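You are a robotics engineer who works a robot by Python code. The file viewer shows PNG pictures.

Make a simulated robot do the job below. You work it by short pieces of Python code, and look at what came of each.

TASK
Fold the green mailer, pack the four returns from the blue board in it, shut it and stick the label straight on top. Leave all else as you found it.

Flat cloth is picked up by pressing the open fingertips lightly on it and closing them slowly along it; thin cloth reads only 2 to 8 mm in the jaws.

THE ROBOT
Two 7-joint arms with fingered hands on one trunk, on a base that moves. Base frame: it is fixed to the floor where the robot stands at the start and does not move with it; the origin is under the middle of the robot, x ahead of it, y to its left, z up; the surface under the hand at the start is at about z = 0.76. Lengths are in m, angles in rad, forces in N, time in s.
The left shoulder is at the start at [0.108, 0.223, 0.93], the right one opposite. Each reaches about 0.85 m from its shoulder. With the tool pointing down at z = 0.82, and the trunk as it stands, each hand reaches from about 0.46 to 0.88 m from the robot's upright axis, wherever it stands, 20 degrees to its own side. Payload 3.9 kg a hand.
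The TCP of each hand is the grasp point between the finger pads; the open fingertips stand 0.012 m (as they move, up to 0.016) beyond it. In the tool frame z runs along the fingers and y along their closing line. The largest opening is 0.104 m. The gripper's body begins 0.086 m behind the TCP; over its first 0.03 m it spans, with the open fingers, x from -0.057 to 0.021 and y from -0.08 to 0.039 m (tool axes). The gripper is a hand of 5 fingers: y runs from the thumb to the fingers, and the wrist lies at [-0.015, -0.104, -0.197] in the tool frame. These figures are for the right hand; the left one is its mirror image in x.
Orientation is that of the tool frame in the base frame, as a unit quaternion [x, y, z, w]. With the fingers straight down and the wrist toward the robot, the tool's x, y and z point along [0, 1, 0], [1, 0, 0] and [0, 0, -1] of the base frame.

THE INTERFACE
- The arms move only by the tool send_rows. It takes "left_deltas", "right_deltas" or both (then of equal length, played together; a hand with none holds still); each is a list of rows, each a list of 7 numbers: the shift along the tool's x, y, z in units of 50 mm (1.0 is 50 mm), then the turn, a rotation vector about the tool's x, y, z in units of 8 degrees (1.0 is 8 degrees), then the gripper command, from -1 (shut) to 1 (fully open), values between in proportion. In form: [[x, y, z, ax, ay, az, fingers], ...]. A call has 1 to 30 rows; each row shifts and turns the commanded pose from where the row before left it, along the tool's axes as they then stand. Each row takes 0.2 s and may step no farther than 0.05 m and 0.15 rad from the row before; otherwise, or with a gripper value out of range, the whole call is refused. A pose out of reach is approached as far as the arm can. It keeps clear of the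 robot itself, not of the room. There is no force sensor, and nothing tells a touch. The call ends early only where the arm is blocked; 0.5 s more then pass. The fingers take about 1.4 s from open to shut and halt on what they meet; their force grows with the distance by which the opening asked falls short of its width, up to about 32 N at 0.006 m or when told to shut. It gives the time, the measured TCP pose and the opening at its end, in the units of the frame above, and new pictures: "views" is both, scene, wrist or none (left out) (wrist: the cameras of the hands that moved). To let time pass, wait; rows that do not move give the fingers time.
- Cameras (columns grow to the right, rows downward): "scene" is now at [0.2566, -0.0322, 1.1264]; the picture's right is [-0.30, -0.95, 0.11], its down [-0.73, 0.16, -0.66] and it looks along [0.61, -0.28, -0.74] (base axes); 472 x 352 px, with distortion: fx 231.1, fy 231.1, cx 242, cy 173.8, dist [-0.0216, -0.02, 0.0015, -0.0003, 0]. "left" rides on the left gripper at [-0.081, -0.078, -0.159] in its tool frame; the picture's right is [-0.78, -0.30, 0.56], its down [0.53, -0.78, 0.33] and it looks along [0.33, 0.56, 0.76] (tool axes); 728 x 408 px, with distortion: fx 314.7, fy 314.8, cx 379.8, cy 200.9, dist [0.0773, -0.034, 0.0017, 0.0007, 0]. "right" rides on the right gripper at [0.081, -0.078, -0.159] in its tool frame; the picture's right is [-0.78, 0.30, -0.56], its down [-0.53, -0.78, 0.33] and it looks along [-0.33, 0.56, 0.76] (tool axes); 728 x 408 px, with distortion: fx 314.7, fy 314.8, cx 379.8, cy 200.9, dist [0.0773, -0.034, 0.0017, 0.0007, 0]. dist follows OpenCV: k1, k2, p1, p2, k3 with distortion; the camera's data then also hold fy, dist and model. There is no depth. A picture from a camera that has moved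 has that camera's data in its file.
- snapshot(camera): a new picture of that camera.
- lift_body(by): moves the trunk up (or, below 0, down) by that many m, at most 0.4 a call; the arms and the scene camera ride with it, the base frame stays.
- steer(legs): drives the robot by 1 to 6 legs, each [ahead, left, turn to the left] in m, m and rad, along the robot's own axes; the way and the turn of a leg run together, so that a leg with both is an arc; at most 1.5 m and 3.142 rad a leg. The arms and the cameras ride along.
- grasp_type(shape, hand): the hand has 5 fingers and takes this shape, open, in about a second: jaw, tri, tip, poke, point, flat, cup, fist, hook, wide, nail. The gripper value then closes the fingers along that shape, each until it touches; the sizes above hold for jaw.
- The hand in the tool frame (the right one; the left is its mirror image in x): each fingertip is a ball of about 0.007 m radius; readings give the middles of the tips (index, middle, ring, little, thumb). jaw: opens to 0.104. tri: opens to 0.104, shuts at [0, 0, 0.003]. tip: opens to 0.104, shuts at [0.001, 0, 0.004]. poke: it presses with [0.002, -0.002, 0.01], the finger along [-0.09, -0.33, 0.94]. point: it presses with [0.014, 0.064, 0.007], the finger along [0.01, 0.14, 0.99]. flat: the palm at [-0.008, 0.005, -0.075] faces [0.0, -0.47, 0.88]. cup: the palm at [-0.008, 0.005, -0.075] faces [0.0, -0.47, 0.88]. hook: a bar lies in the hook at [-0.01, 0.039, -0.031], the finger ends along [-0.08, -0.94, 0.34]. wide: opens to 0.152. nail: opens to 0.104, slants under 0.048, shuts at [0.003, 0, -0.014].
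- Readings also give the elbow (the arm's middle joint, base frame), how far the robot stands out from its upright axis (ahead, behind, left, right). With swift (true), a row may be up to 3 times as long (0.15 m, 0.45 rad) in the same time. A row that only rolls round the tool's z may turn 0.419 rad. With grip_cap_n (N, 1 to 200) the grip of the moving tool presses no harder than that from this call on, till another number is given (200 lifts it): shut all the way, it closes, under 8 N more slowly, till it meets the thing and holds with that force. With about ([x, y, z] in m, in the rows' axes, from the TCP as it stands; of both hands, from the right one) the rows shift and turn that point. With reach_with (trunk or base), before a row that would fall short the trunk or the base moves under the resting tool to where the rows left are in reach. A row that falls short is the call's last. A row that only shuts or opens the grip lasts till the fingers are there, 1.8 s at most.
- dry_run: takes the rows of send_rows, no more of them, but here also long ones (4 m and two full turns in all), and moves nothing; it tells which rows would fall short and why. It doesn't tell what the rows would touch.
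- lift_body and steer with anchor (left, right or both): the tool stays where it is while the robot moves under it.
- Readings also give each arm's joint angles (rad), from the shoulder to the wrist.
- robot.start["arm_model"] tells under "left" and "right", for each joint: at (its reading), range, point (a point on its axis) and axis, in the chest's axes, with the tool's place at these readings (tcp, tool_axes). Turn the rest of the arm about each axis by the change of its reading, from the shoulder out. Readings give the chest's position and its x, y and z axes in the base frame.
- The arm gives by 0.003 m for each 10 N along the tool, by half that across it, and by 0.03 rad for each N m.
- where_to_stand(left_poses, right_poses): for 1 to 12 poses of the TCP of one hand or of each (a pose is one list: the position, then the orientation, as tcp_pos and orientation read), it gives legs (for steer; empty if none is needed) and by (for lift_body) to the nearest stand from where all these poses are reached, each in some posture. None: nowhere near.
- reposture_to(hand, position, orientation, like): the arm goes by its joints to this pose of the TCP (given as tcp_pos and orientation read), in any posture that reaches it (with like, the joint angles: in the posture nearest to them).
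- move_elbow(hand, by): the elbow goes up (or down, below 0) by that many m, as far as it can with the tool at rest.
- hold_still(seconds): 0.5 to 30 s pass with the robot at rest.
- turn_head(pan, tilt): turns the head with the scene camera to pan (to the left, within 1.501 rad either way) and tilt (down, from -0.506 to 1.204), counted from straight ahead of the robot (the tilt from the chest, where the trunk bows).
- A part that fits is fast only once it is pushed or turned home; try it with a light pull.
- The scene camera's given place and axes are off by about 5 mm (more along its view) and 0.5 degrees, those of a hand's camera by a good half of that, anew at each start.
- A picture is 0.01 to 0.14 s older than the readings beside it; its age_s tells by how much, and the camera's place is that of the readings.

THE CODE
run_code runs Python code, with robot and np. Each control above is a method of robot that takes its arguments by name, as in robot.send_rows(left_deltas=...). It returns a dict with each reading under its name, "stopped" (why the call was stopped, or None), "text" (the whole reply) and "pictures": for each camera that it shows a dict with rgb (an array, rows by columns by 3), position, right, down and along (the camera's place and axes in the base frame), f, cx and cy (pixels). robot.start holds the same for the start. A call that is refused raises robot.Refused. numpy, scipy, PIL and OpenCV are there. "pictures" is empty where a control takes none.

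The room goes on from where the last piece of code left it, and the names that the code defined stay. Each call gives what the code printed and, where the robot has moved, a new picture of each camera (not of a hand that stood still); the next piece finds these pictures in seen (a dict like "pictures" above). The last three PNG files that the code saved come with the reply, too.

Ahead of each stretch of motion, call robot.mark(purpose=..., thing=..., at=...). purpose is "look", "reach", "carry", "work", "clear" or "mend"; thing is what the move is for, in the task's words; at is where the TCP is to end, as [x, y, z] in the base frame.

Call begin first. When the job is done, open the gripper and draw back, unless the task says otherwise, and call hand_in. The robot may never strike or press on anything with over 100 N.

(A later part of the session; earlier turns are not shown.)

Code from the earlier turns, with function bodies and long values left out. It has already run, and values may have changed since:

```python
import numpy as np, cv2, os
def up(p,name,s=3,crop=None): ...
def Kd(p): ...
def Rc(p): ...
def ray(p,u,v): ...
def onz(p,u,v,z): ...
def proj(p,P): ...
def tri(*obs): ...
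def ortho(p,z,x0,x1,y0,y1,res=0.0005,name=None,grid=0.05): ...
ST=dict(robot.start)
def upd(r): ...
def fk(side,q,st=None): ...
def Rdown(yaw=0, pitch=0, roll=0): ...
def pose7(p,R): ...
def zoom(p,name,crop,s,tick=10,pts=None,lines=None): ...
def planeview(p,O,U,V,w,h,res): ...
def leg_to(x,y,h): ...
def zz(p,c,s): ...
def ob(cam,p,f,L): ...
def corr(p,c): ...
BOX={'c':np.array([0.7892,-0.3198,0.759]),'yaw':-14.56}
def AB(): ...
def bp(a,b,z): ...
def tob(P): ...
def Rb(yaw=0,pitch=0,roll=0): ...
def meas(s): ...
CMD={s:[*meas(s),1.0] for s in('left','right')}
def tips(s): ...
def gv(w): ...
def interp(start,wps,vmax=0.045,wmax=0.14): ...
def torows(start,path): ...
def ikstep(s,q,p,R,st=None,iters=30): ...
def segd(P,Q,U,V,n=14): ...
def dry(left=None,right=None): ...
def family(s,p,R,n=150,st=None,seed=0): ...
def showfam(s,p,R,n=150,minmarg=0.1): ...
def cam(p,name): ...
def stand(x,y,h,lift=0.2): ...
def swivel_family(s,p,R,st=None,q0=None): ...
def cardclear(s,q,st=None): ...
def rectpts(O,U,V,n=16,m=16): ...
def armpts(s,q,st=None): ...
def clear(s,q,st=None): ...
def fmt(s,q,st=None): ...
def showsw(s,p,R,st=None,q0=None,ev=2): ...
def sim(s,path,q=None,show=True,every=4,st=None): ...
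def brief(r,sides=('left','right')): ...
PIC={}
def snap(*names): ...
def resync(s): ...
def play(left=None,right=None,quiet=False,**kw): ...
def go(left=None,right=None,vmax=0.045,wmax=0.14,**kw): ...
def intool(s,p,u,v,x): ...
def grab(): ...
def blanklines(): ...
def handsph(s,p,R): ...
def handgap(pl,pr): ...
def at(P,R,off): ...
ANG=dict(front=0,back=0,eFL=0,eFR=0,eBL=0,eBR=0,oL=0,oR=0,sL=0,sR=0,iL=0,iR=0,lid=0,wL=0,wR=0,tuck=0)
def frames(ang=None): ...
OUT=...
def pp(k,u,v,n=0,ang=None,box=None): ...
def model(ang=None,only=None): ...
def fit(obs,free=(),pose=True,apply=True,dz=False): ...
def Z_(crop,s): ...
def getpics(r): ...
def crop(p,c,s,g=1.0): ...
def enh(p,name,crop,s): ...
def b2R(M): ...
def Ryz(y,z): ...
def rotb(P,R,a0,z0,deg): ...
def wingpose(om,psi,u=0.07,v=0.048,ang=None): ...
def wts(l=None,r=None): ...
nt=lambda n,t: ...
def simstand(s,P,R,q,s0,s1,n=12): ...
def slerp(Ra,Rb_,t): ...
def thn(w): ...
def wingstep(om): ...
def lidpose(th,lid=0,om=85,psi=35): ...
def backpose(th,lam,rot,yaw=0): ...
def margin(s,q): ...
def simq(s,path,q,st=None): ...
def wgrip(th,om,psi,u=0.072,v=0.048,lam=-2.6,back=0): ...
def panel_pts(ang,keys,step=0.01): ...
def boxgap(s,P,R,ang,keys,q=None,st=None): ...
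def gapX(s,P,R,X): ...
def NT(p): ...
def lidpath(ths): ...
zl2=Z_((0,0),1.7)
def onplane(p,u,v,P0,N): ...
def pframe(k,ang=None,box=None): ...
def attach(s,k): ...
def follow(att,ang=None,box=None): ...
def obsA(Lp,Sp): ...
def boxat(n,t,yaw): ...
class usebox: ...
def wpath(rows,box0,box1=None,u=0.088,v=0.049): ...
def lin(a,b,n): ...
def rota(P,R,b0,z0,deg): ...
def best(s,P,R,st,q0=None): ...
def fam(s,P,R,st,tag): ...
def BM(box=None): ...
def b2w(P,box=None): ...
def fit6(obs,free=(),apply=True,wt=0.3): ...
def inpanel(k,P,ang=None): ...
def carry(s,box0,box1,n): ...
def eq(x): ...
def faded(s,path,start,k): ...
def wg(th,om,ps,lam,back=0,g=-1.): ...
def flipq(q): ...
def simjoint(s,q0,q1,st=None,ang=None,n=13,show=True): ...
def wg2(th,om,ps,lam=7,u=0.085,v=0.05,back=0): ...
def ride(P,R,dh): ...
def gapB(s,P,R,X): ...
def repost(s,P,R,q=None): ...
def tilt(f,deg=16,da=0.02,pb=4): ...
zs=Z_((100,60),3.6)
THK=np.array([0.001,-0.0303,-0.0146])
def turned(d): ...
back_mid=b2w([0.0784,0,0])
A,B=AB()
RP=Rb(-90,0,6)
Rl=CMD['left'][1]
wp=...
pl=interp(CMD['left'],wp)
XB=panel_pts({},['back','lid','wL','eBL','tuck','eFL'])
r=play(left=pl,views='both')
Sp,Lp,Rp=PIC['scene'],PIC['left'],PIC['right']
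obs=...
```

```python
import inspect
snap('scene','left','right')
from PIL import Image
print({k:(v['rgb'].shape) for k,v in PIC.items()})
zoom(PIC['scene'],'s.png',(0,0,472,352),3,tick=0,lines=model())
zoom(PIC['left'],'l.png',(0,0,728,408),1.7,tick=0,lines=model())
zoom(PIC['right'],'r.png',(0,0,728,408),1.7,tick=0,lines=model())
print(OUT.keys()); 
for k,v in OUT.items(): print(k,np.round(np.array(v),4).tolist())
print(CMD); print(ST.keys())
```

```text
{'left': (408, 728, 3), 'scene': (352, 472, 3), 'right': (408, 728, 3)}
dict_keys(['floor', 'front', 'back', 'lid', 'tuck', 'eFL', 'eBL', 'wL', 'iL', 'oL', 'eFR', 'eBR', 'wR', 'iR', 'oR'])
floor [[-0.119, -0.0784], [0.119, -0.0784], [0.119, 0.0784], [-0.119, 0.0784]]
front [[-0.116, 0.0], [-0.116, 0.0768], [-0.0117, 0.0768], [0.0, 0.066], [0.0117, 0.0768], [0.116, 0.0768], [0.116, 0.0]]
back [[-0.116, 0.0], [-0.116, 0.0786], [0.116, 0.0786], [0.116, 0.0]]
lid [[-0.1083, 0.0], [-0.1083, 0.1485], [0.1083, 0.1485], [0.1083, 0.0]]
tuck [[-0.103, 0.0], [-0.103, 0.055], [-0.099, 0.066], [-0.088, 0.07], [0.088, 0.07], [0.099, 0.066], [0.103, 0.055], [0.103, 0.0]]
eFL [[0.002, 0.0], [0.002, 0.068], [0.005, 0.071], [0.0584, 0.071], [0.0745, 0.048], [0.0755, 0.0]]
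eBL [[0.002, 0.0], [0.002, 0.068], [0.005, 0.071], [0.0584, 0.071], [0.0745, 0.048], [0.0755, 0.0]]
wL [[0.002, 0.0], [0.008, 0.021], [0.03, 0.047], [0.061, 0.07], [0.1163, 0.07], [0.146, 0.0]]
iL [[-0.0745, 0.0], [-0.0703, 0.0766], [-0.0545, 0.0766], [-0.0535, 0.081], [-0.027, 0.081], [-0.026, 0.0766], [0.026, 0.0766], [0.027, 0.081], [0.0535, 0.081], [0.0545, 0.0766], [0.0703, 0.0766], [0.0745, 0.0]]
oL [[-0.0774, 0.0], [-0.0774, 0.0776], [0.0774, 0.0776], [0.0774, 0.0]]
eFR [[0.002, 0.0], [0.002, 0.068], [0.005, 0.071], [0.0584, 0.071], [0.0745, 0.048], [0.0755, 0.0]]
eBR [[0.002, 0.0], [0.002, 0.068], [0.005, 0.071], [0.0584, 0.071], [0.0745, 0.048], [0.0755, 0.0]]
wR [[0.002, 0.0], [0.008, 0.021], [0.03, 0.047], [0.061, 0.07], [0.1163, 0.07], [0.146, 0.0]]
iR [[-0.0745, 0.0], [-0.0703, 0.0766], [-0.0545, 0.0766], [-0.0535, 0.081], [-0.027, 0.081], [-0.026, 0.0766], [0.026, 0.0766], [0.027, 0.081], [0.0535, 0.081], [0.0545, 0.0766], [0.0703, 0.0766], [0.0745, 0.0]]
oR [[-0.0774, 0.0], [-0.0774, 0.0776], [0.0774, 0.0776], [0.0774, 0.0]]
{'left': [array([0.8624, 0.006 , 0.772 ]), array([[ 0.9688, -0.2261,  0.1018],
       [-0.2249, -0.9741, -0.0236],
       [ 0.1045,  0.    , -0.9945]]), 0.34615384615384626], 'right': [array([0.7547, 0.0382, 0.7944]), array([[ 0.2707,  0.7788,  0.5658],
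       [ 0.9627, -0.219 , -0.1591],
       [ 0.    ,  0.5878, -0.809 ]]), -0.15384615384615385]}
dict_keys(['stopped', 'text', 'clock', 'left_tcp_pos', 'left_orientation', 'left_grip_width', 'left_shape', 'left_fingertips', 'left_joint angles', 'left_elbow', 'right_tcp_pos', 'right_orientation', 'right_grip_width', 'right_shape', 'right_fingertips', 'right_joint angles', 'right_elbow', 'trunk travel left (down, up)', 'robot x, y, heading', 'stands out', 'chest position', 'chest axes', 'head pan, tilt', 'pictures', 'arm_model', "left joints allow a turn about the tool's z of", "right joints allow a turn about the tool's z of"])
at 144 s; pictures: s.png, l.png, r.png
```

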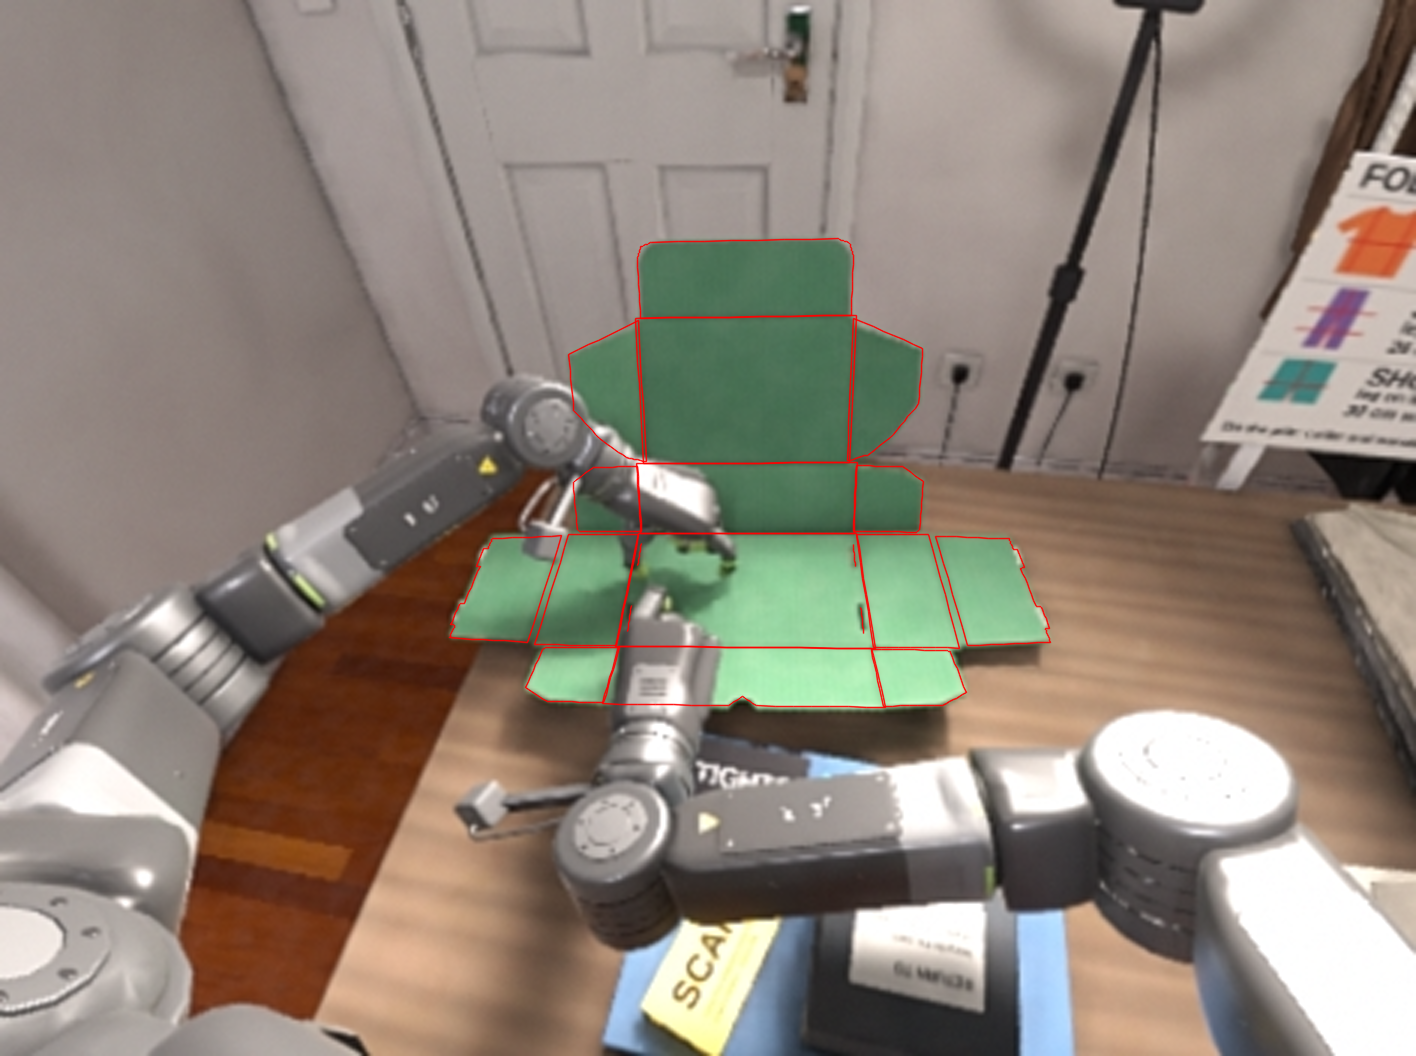

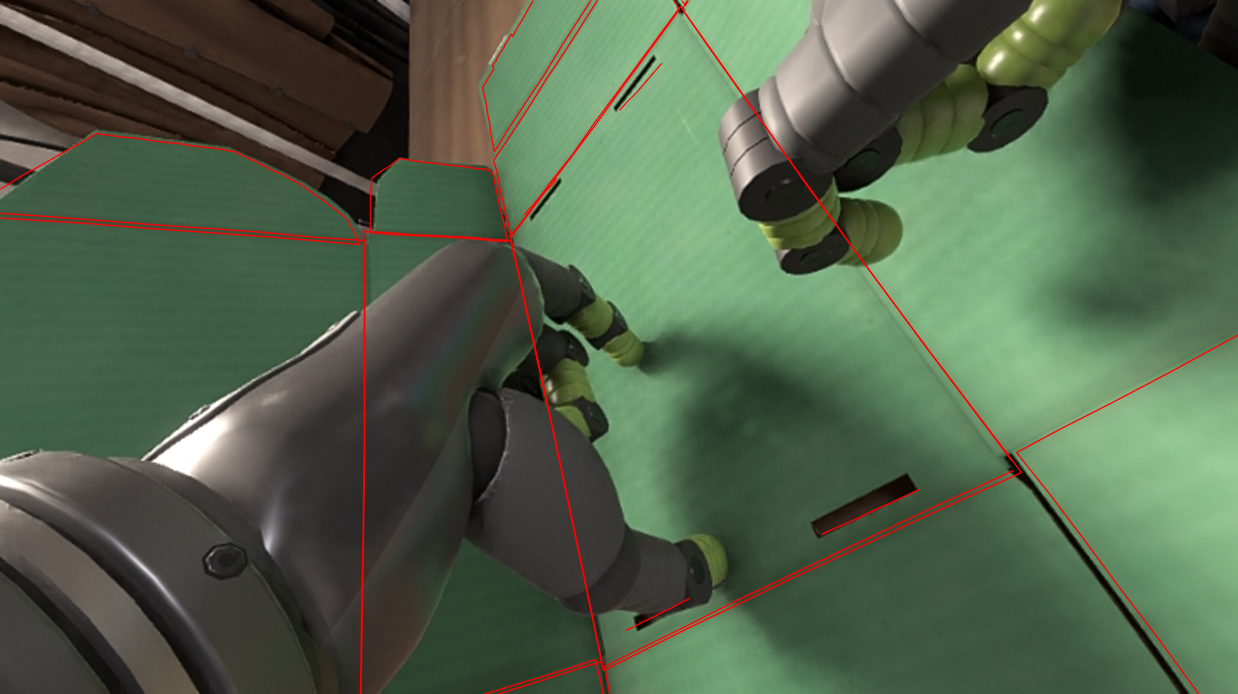

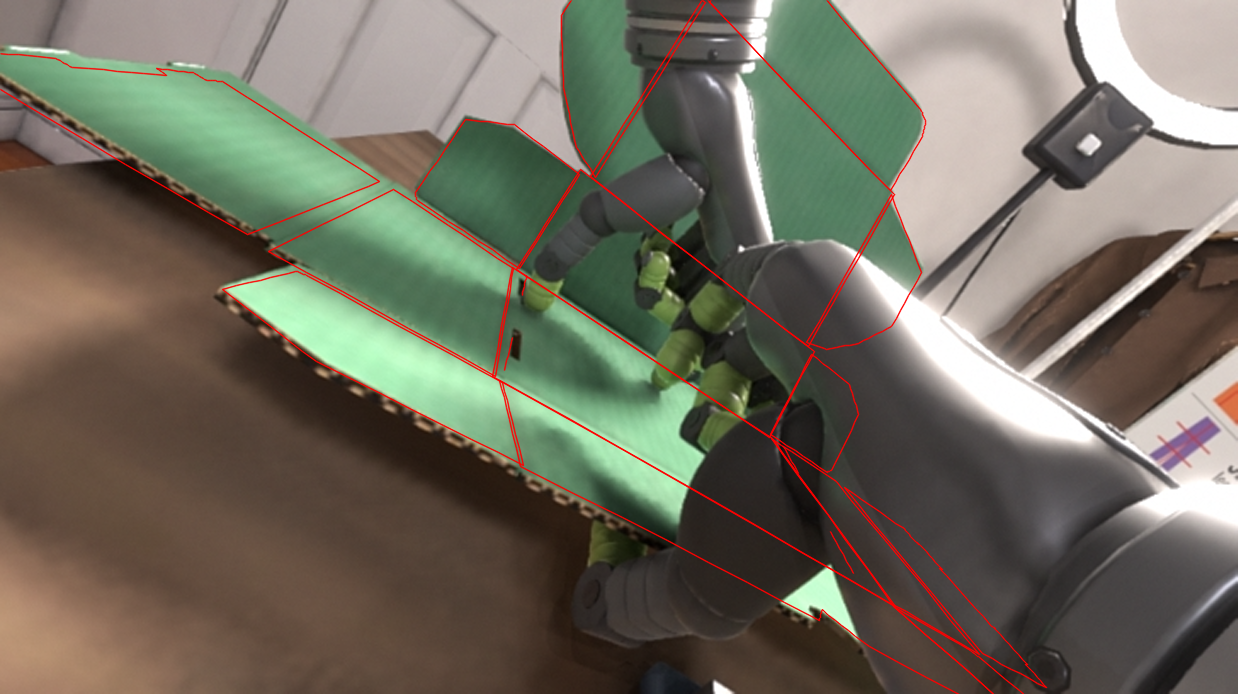

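```python
print(tob(CMD['left'][0]), tob(CMD['right'][0]+CMD['right'][1]@THK), tob(meas('right')[0]+meas('right')[1]@THK))
BOXF=dict(c=np.array([0.836,-0.052,0.761]),yaw=BOX['yaw'],rx=0,ry=0)
BOX_tilt=dict(BOX)
usebox(BOXF)
print(BOX)
print(tob(CMD['left'][0]), tob(CMD['right'][0]+CMD['right'][1]@THK))
def sstep(x,x0,x1):
    u=np.clip((x-x0)/(x1-x0),0,1); return u*u*(3-2*u)
def fw(th,r=0.058,b=None,pitch=None,g=None):
    ph=np.radians(th-9)
    if b is None: b=0.071+(-0.05-0.071)*sstep(th,40,110)
    if pitch is None: pitch=36+(15-36)*sstep(th,70,140)
    R=Rb(0,pitch,0)
    P=bp(-0.0784-r*np.cos(ph),b,0.002+r*np.sin(ph))
    return (P-R@THK,R,CMD['right'][2] if g is None else g)
path=[fw(t) for t in range(40,141,7)]
PL=(bp(0.012,0.062,0.0125),CMD['left'][1])
for t,p in zip(range(40,141,7),path):
    print(t,np.round(tob(p[0]),3),handgap(PL,p[:2]))
sim('right',path,every=2)
```

```text
[0.0129 0.0625 0.0034] [-0.1323  0.0718  0.0198] [-0.133   0.0707  0.0164]
{'c': array([ 0.8356, -0.0519,  0.7686]), 'yaw': np.float64(-13.15664903550395), 'rx': np.float64(-0.11594033257003675), 'ry': np.float64(6.04466591474385)}
[0.0129 0.0625 0.0034] [-0.1323  0.0718  0.0198]
Traceback (most recent call last):
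  File "code137", line 19, in <module>
    print(t,np.round(tob(p[0]),3),handgap(PL,p[:2]))
                                  ~~~~~~~^^^^^^^^^^
  File "code28", line 10, in handgap
    a,ra=handsph('left',*pl[min(i,len(pl)-1)][:2]); b,rb=handsph('right',*pr[min(i,len(pr)-1)][:2])
         ~~~~~~~^^^^^^^^^^^^^^^^^^^^^^^^^^^^^^^^^^
  File "code28", line 6, in handsph
    return np.array([p+R@(np.array(c)*m) for c,_ in S]),np.array([r for _,r in S])
                       ~^^~~~~~~~~~~~~~~
ValueError: matmul: Input operand 0 does not have enough dimensions (has 0, gufunc core with signature (n?,k),(k,m?)->(n?,m?) requires 1)
at 144 s; pictures: none, as the robot has not moved
```

```python
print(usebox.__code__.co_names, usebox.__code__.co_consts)
BOX.update(c=np.array([0.836,-0.052,0.761]),rx=0,ry=0)
print(BOX, tob(CMD['left'][0]), tob(CMD['right'][0]+CMD['right'][1]@THK))
path=[fw(t) for t in range(40,141,7)]
PL=(bp(0.012,0.062,0.0125),CMD['left'][1])
for t,p in zip(range(40,141,7),path):
    print(t,np.round(tob(p[0]),3),handgap([PL],[p]))
sim('right',path,every=2)
```

```text
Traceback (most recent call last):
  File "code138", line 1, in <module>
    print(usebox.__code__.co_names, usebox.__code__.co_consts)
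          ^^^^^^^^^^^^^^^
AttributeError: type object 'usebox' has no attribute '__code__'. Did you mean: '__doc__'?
at 144 s; pictures: none, as the robot has not moved
```

```python
BOX.update(c=np.array([0.836,-0.052,0.761]),rx=0,ry=0)
print(BOX, tob(CMD['left'][0]), tob(CMD['right'][0]+CMD['right'][1]@THK))
path=[fw(t) for t in range(40,141,7)]
PL=(bp(0.012,0.062,0.0125),CMD['left'][1])
for t,p in zip(range(40,141,7),path):
    print(t,np.round(tob(p[0]),3),handgap([PL],[p]))
sim('right',path,every=2)
```

```text
{'c': array([ 0.836, -0.052,  0.761]), 'yaw': np.float64(-13.15664903550395), 'rx': 0, 'ry': 0} [0.0125 0.0625 0.011 ] [-0.1327  0.0718  0.0274]
40 [-0.095  0.07   0.038] [0.048]
47 [-0.091  0.067  0.044] [0.044]
54 [-0.086  0.057  0.049] [0.041]
61 [-0.081  0.044  0.054] [0.038]
68 [-0.075  0.027  0.058] [0.038]
75 [-0.069  0.01   0.061] [0.04]
82 [-0.062 -0.008  0.063] [0.044]
89 [-0.055 -0.025  0.063] [0.05]
96 [-0.048 -0.038  0.062] [0.055]
103 [-0.041 -0.048  0.06 ] [0.059]
110 [-0.034 -0.051  0.057] [0.057]
117 [-0.027 -0.051  0.054] [0.054]
124 [-0.021 -0.051  0.05 ] [0.052]
131 [-0.015 -0.051  0.045] [0.05]
138 [-0.009 -0.051  0.041] [0.048]
1 [ 1.21 -0.18 -1.88  1.65 -0.17 -1.57  1.74] elbow [ 0.492 -0.224  0.961] card/printer/sign/table [0.178 0.08  0.514 0.109] err 0.0001
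3 [ 1.25 -0.12 -1.86  1.7  -0.15 -1.54  1.73] elbow [ 0.489 -0.247  0.97 ] card/printer/sign/table [0.157 0.086 0.502 0.119] err 0.0000
5 [ 1.29 -0.02 -1.84  1.76 -0.14 -1.5   1.72] elbow [ 0.48  -0.278  0.98 ] card/printer/sign/table [0.124 0.088 0.49  0.127] err 0.0000
7 [ 1.33  0.08 -1.81  1.79 -0.05 -1.41  1.69] elbow [ 0.469 -0.308  0.994] card/printer/sign/table [0.093 0.087 0.483 0.134] err 0.0000
9 [ 1.37  0.13 -1.76  1.77  0.1  -1.32  1.63] elbow [ 0.463 -0.324  1.007] card/printer/sign/table [0.076 0.104 0.479 0.14 ] err 0.0000
11 [ 1.4   0.11 -1.73  1.68  0.26 -1.25  1.55] elbow [ 0.469 -0.322  1.016] card/printer/sign/table [0.08  0.125 0.476 0.141] err 0.0000
13 [ 1.41  0.08 -1.71  1.59  0.37 -1.19  1.48] elbow [ 0.475 -0.315  1.02 ] card/printer/sign/table [0.089 0.14  0.473 0.138] err 0.0000
14 [ 1.41  0.07 -1.71  1.55  0.39 -1.17  1.46] elbow [ 0.477 -0.311  1.019] card/printer/sign/table [0.093 0.143 0.472 0.134] err 0.0000
right rows 15 min clear [0.076 0.076 0.472 0.103] max err 0.0001
at 144 s; pictures: none, as the robot has not moved
```

```python
robot.mark(purpose="work", thing="front wall of the green mailer", at=[float(x) for x in fw(140,b=-0.025)[0]])
RL=CMD['left'][1]
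r=go(left=[(bp(0.0125,0.0625,0.004),RL,CMD['left'][2],3)],views='both')
print('L',tob(meas('left')[0]),'R tip',tob(meas('right')[0]+meas('right')[1]@THK))
snap('right')
ANG['front']=32; ANG['back']=78
zoom(PIC['scene'],'s.png',(0,0,472,352),3,tick=0,lines=model())
zoom(PIC['right'],'r.png',(0,0,728,408),1.7,tick=0,lines=model())
```

```text
t 145.2 stopped None
left tcp(box) [0.0111 0.0636 0.0139] off mm(a,b,z) [-1.4  1.1  9.9] rot [-0.004 -0.01   0.015] w 0.0706
    q [0.81, 0.867, -0.724, 1.606, -1.698, 1.159, 2.293] clear [0.626 0.301 0.606 0.121]
L [0.0111 0.0636 0.0139] R tip [-0.1334  0.0712  0.0239]
at 145 s; pictures: scene, left, s.png, r.png
```

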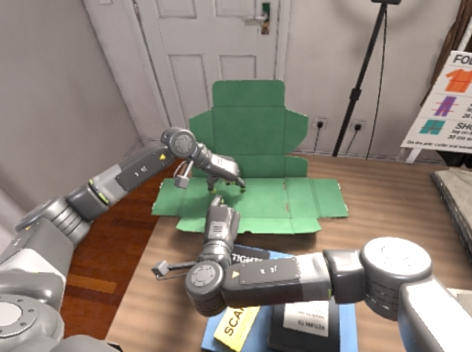

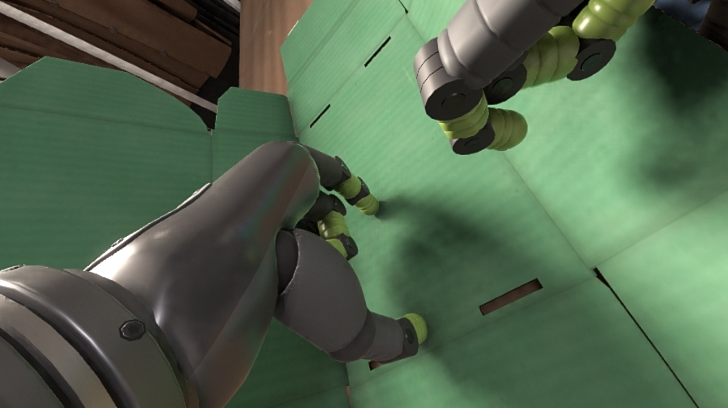

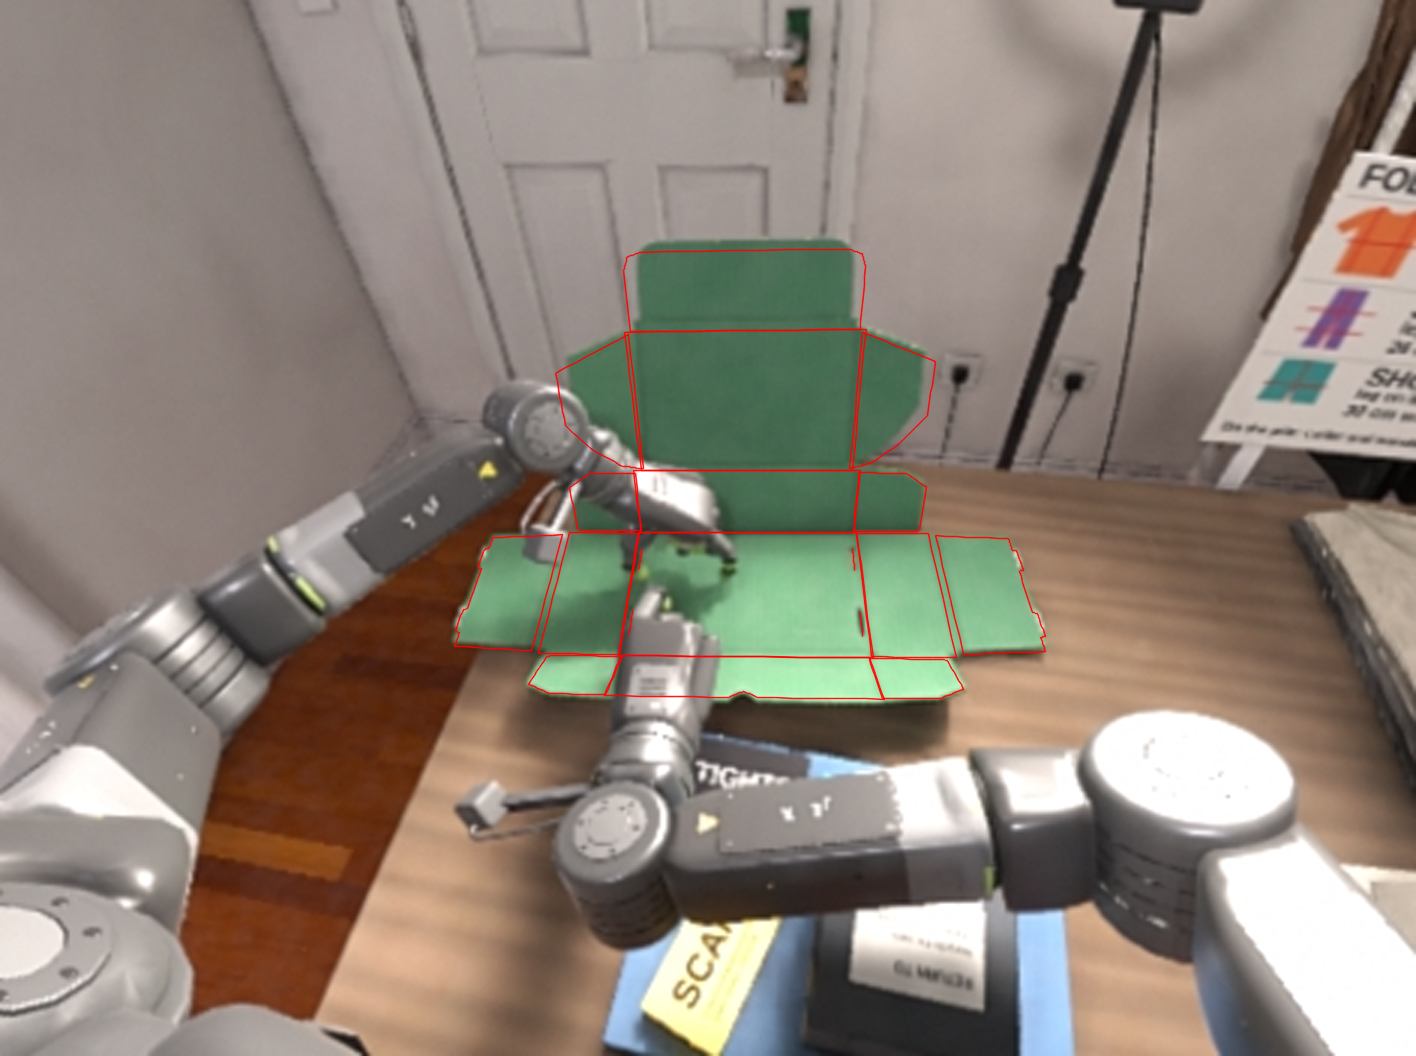

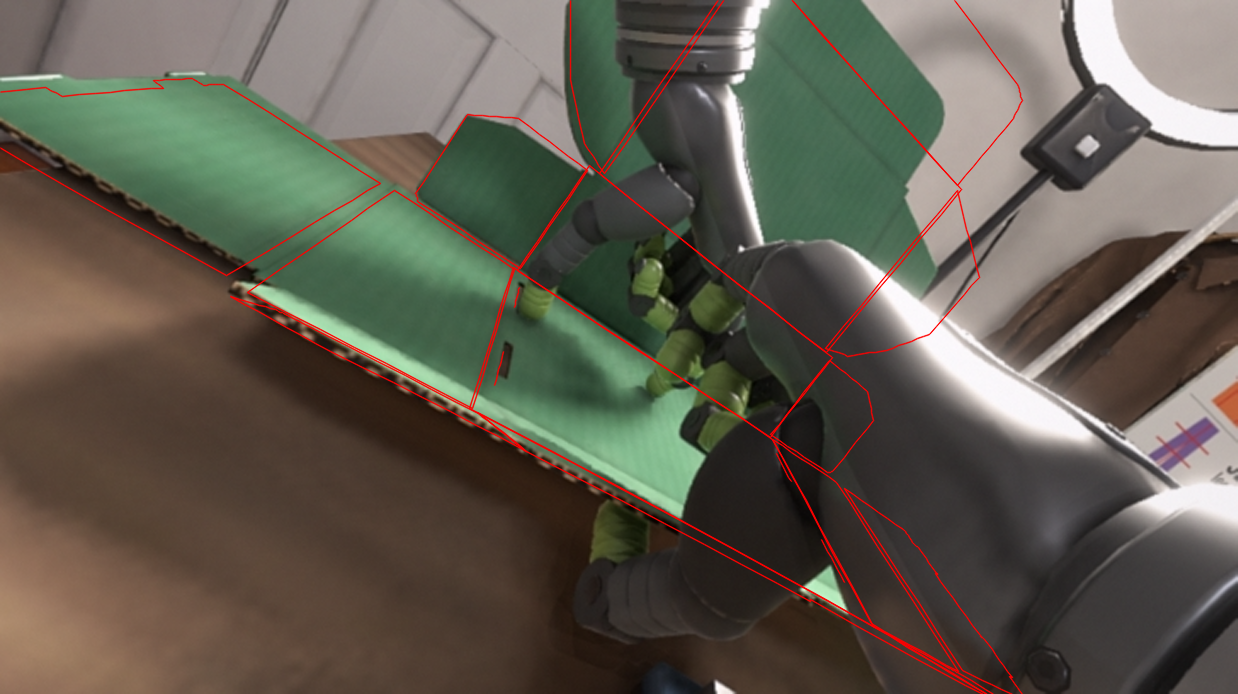

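```python
def fw(th,r=0.058,b=None,pitch=None,g=None):
    ph=np.radians(th-9)
    if b is None: b=0.071+(-0.028-0.071)*sstep(th,40,110)
    if pitch is None: pitch=36+(15-36)*sstep(th,70,140)
    R=Rb(0,pitch,0)
    P=bp(-0.0784-r*np.cos(ph),b,0.002+r*np.sin(ph))
    return (P-R@THK,R,CMD['right'][2] if g is None else g)
ths=list(range(40,141,7))
print([round(float(handgap([PL],[fw(t)])[0]),3) for t in ths])
path=[fw(t) for t in range(42,91,8)]
sim('right',path+[fw(t) for t in range(98,141,7)],every=3)
r=play(right=path,views='both')
print('L',tob(meas('left')[0]),'R tip',tob(meas('right')[0]+meas('right')[1]@THK), tob(CMD['right'][0]+CMD['right'][1]@THK))
snap('left')
ANG['front']=88; ANG['back']=74
zoom(PIC['scene'],'s.png',(0,0,472,352),3,tick=0,lines=model())
zoom(PIC['left'],'l.png',(0,0,728,408),1.7,tick=0,lines=model())
```

```text
[0.048, 0.044, 0.041, 0.037, 0.035, 0.035, 0.036, 0.038, 0.039, 0.04, 0.037, 0.033, 0.03, 0.028, 0.028]
2 [ 1.24 -0.14 -1.86  1.69 -0.16 -1.55  1.73] elbow [ 0.491 -0.237  0.966] card/printer/sign/table [0.167 0.084 0.506 0.117] err 0.0000
5 [ 1.3  -0.01 -1.82  1.76 -0.1  -1.47  1.7 ] elbow [ 0.48  -0.282  0.983] card/printer/sign/table [0.121 0.093 0.488 0.13 ] err 0.0000
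8 [ 1.36  0.07 -1.74  1.72  0.13 -1.33  1.61] elbow [ 0.473 -0.308  1.002] card/printer/sign/table [0.095 0.11  0.479 0.14 ] err 0.0000
11 [ 1.39  0.04 -1.69  1.58  0.33 -1.24  1.49] elbow [ 0.481 -0.3    1.012] card/printer/sign/table [0.105 0.138 0.477 0.14 ] err 0.0000
13 [ 1.39  0.01 -1.69  1.5   0.38 -1.19  1.45] elbow [ 0.485 -0.293  1.012] card/printer/sign/table [0.113 0.141 0.477 0.133] err 0.0001
right rows 14 min clear [0.095 0.077 0.477 0.105] max err 0.0002
t 147.7 stopped None
right tcp(box) [-0.0548 -0.0089  0.0645] off mm(a,b,z) [-0.8  0.5  1.6] rot [-0.001 -0.005 -0.   ] w 0.0438
    q [1.103, 0.056, -1.587, 1.772, -0.183, -1.41, 1.438] clear [0.105 0.091 0.513 0.137]
L [0.015  0.0611 0.0123] R tip [-0.0882 -0.0079  0.0607] [-0.0875 -0.0084  0.0593]
at 148 s; pictures: scene, right, s.png, l.png
```

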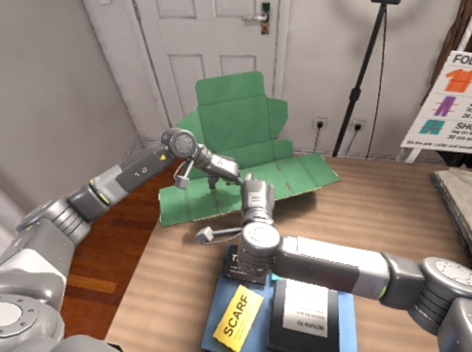

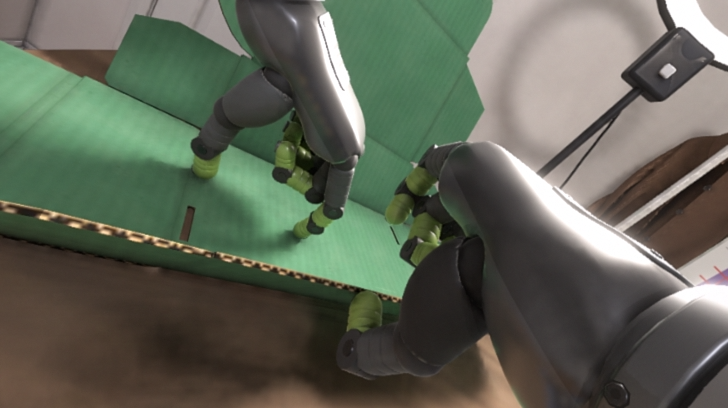

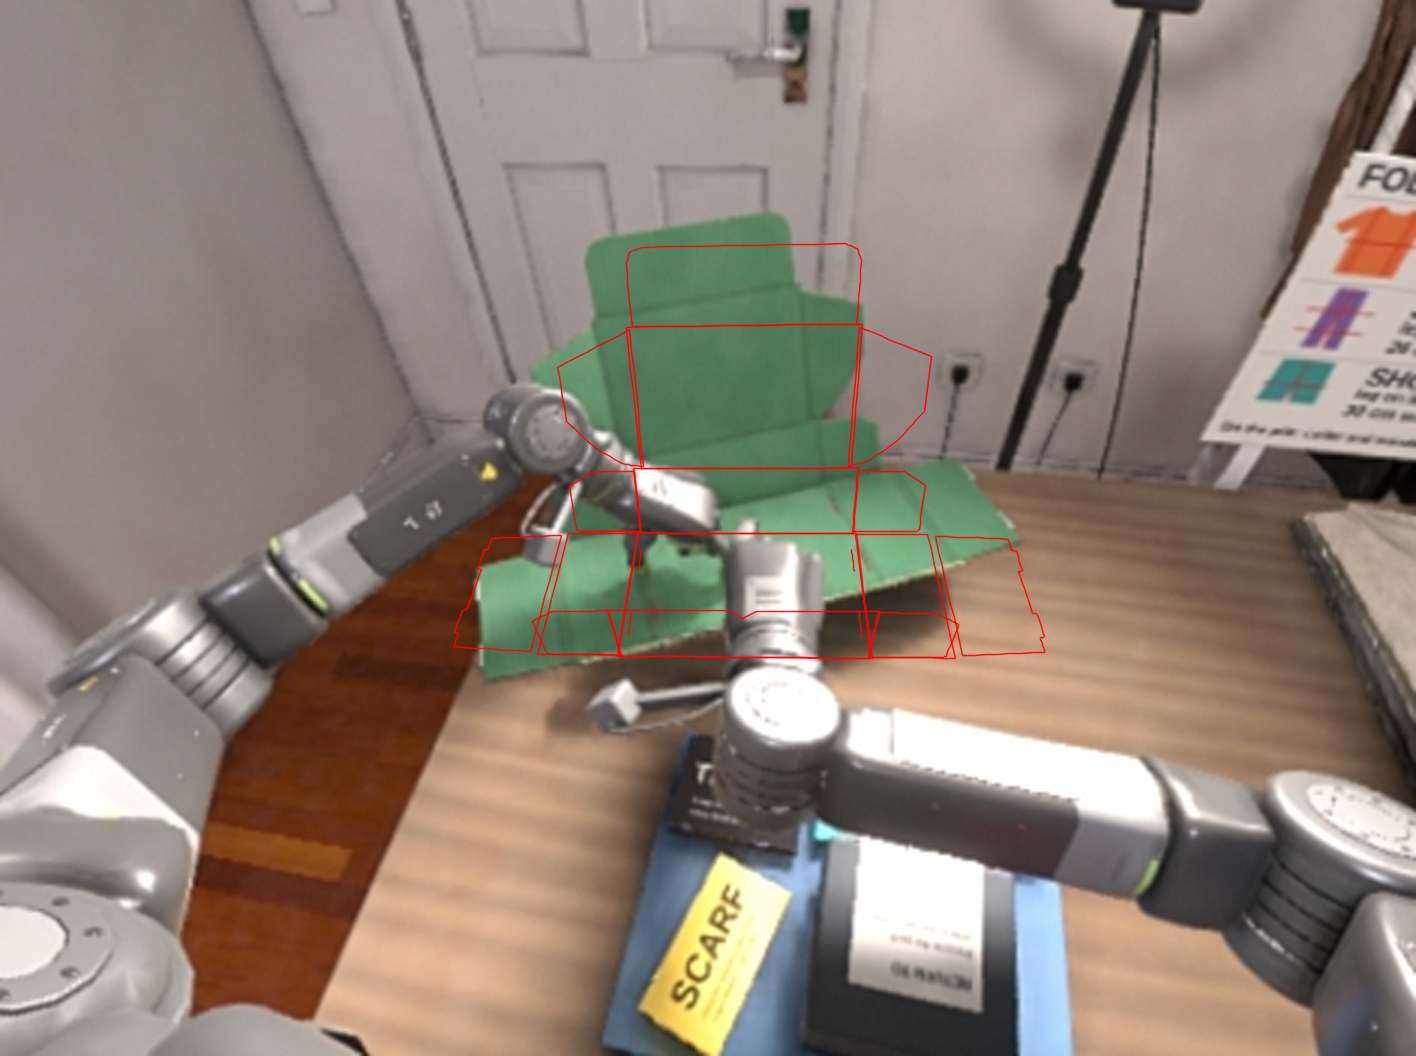

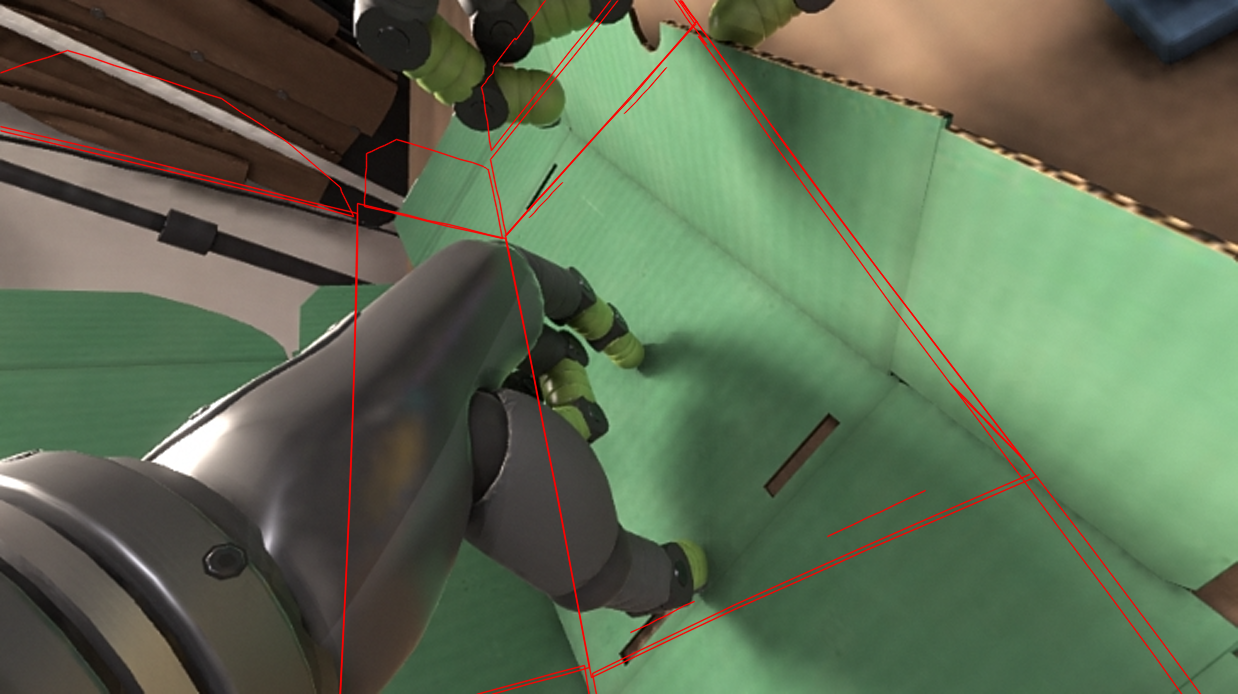

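```python
for k,u,v in [('front',0.116,0),('iL',0.0703,0.0766),('iR',0.0703,0.0766),('lid',0.1083,0.1485),('eFL',0.002,0.068),('oL',0.0774,0.0776)]:
    print(k,u,v,np.round(tob(pp(k,u,v)),3))
Lp=PIC['left'];Sp=PIC['scene'];Rp=PIC['right']
ANG['front']=62; BOX['yaw']=5
obs=[(Lp,'front',0.116,0,893/1.7,374/1.7),(Lp,'front',0.116,0.0768,946/1.7,117/1.7),(Lp,'front',-0.116,0,568/1.7,128/1.7),(Lp,'front',0,0.066,650/1.7,47/1.7),
 (Rp,'front',0.116,0.0768,216,254),
 (Sp,'iR',0.0703,0.0766,963/3,460/3),(Sp,'iR',-0.0703,0.0766,1020/3,541/3),(Sp,'iL',0.0703,0.0766,478/3,568/3),(Sp,'iL',-0.0703,0.0766,484/3,678/3),
 (Sp,'lid',-0.1083,0.1485,800/3,286/3),(Sp,'lid',0.1083,0.1485,596/3,318/3)]
fit(obs,free=('front','back'))
print(BOX,ANG)
zoom(PIC['scene'],'s.png',(0,0,472,352),3,tick=0,lines=model())
zoom(PIC['left'],'l.png',(0,0,728,408),1.7,tick=0,lines=model())
zoom(PIC['right'],'r.png',(0,0,728,408),1.7,tick=0,lines=model())
print('L',tob(meas('left')[0]),[np.round(tob(t),3) for t in tips('left')],'R tip',tob(meas('right')[0]+meas('right')[1]@THK))
```

```text
front 0.116 0 [-0.078  0.116  0.002]
iL 0.0703 0.0766 [0.07  0.279 0.002]
iR 0.0703 0.0766 [ 0.07  -0.279  0.002]
lid 0.1083 0.1485 [0.135 0.108 0.222]
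eFL 0.002 0.068 [-0.078  0.183  0.004]
oL 0.0774 0.0776 [0.077 0.196 0.002]
box [ 0.879 -0.068  0.761] yaw 4.66 moved [ 41.5 -19.6  -0. ] {'front': np.float64(55.8), 'back': np.float64(67.7)} res [-1.5 -0.5 -2.5 -1.7  3.  -0.1 -1.3  0.1 -3.9  0.7 -2.5 -0.7  0.4  0.4 -0.1 -0.2 -0.2  0.5  1.  -1.8 -1.6 -0.2]
{'c': array([ 0.879, -0.068,  0.761]), 'yaw': np.float64(4.663088221284901), 'rx': 0, 'ry': 0} {'front': np.float64(55.76226758215205), 'back': np.float64(67.6645729428259), 'eFL': 0, 'eFR': 0, 'eBL': 0, 'eBR': np.float64(0.03026956125554836), 'oL': 0, 'oR': 0, 'sL': 0, 'sR': 0, 'iL': 0, 'iR': 0, 'lid': np.float64(2.213931601008632), 'wL': np.float64(12.682989614496545), 'wR': np.float64(-2.3595311616546875), 'tuck': 0}
L [-0.0086  0.073   0.0123] [array([-0.02 ,  0.033,  0.01 ]), array([-0.005,  0.077,  0.06 ]), array([0.011, 0.074, 0.072]), array([0.021, 0.074, 0.078]), array([0.011, 0.111, 0.011])] R tip [-0.128   0.0389  0.0607]
at 148 s; pictures: s.png, l.png, r.png
```

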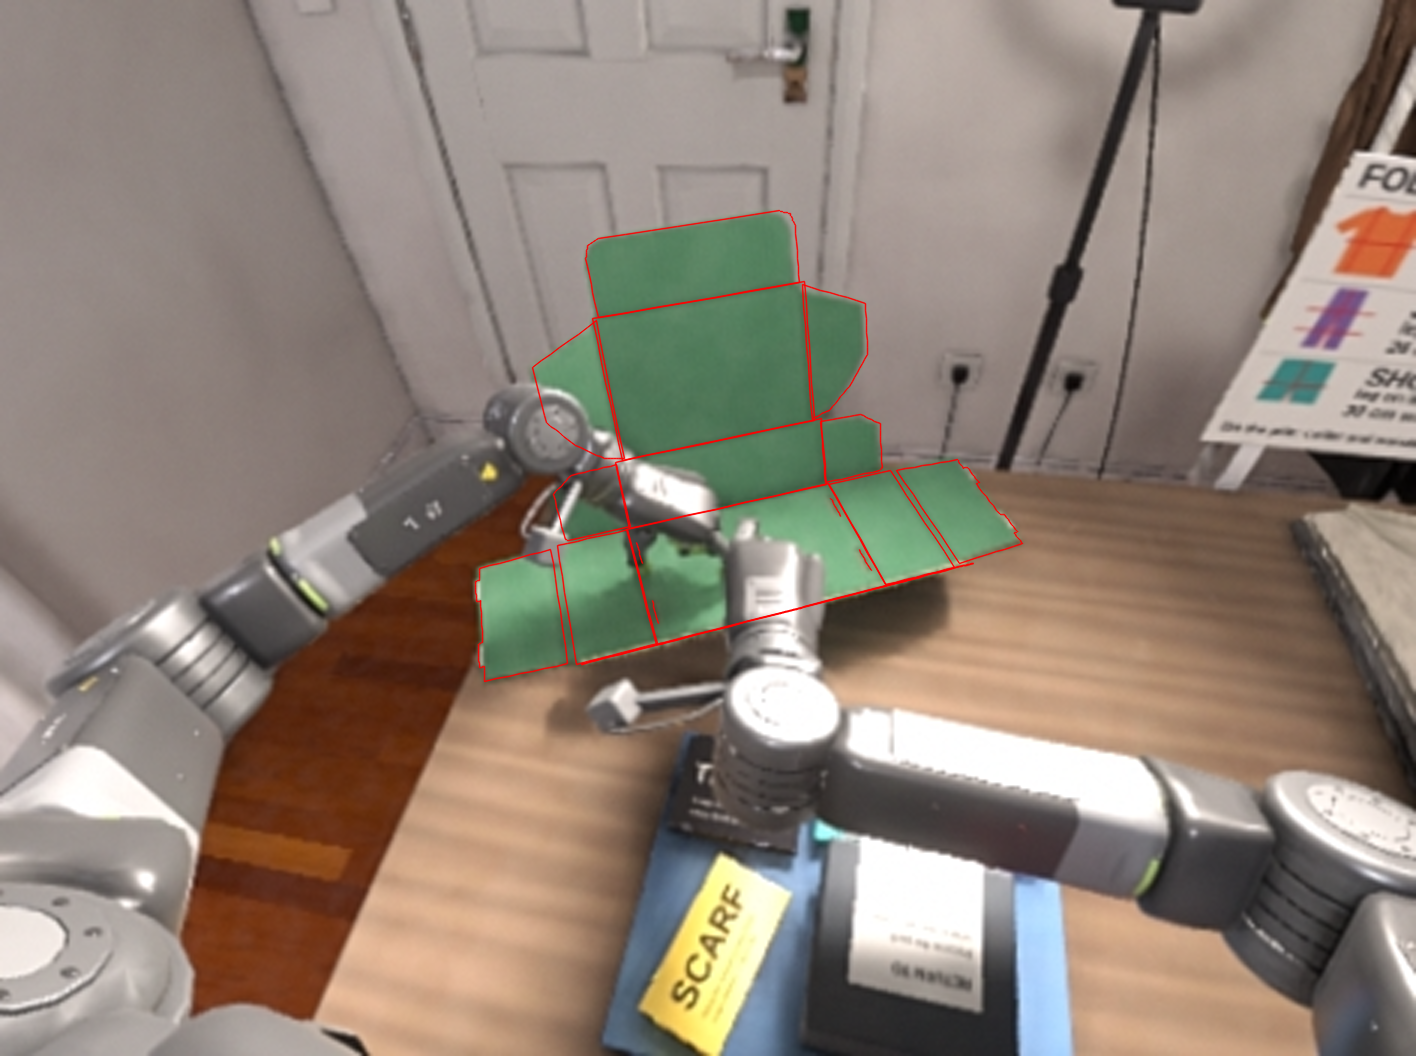

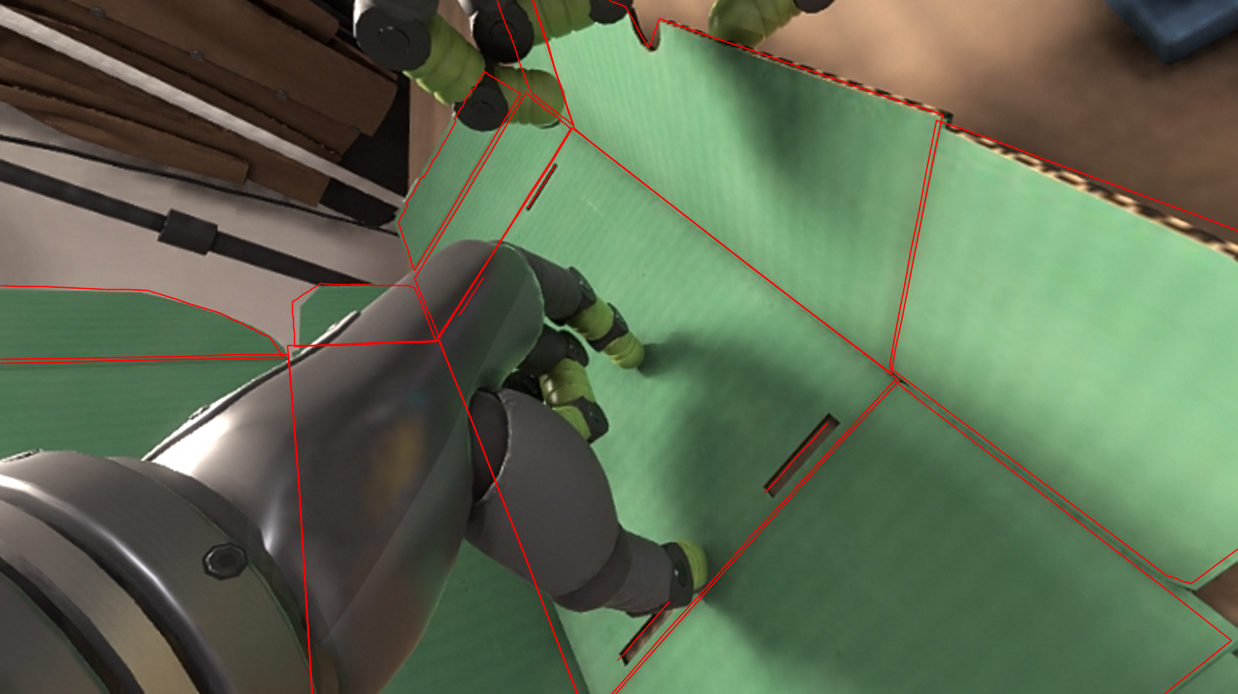

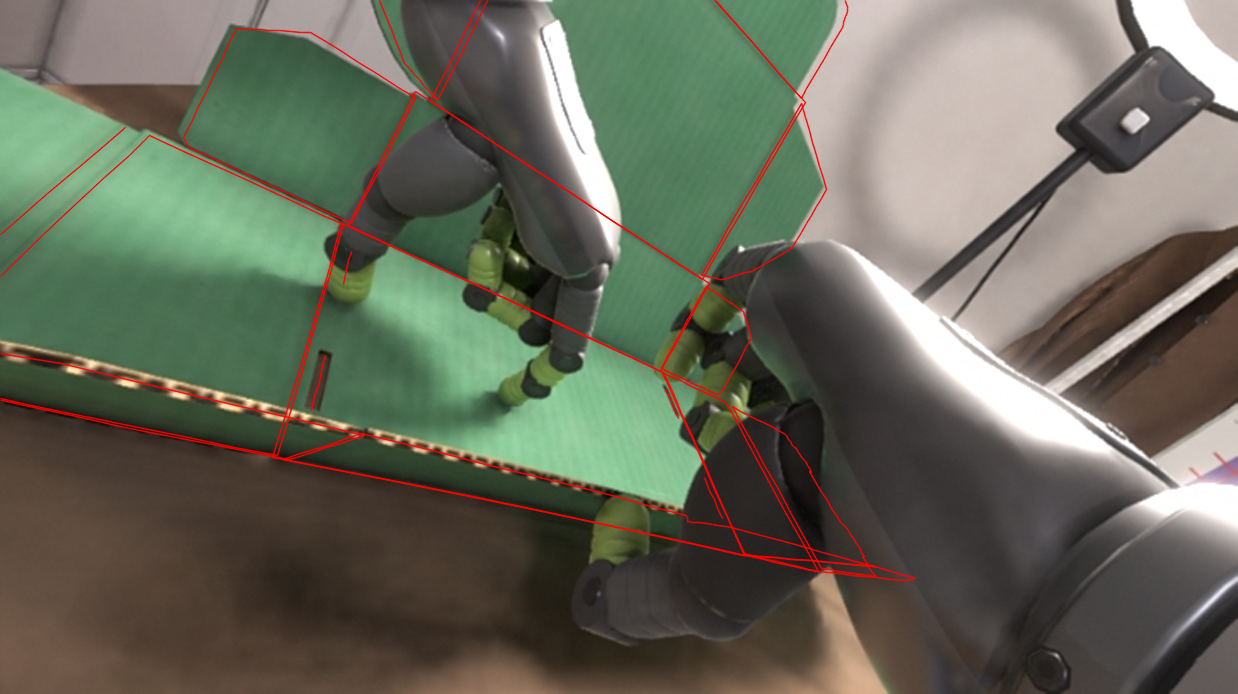

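```python
c,r=handsph('right',np.zeros(3),np.eye(3))
for a,b in zip(c,r): print(np.round(a,3),b)
def totool(s,P):
    p,R=meas(s)[:2]; return R.T@(np.asarray(P)-p)
print('left tips',[np.round(totool('left',t),4).tolist() for t in tips('left')])
print('right tips',[np.round(totool('right',t),4).tolist() for t in tips('right')])
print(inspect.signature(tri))
zoom(PIC['left'],'l.png',(180,0,520,280),3.6,tick=20)
zoom(PIC['right'],'r.png',(170,0,520,400),3,tick=20)
```

```text
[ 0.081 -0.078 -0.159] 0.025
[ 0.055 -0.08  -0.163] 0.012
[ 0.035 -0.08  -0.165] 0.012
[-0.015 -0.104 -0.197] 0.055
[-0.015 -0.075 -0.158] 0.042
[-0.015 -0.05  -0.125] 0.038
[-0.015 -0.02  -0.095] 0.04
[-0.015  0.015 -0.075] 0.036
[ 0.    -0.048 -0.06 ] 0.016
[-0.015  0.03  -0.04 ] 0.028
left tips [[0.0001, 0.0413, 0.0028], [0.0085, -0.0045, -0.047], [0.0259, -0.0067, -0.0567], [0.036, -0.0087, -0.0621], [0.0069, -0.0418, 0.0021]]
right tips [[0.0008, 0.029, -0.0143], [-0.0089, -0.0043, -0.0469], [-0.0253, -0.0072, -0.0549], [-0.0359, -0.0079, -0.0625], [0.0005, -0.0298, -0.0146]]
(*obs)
at 148 s; pictures: l.png, r.png
```

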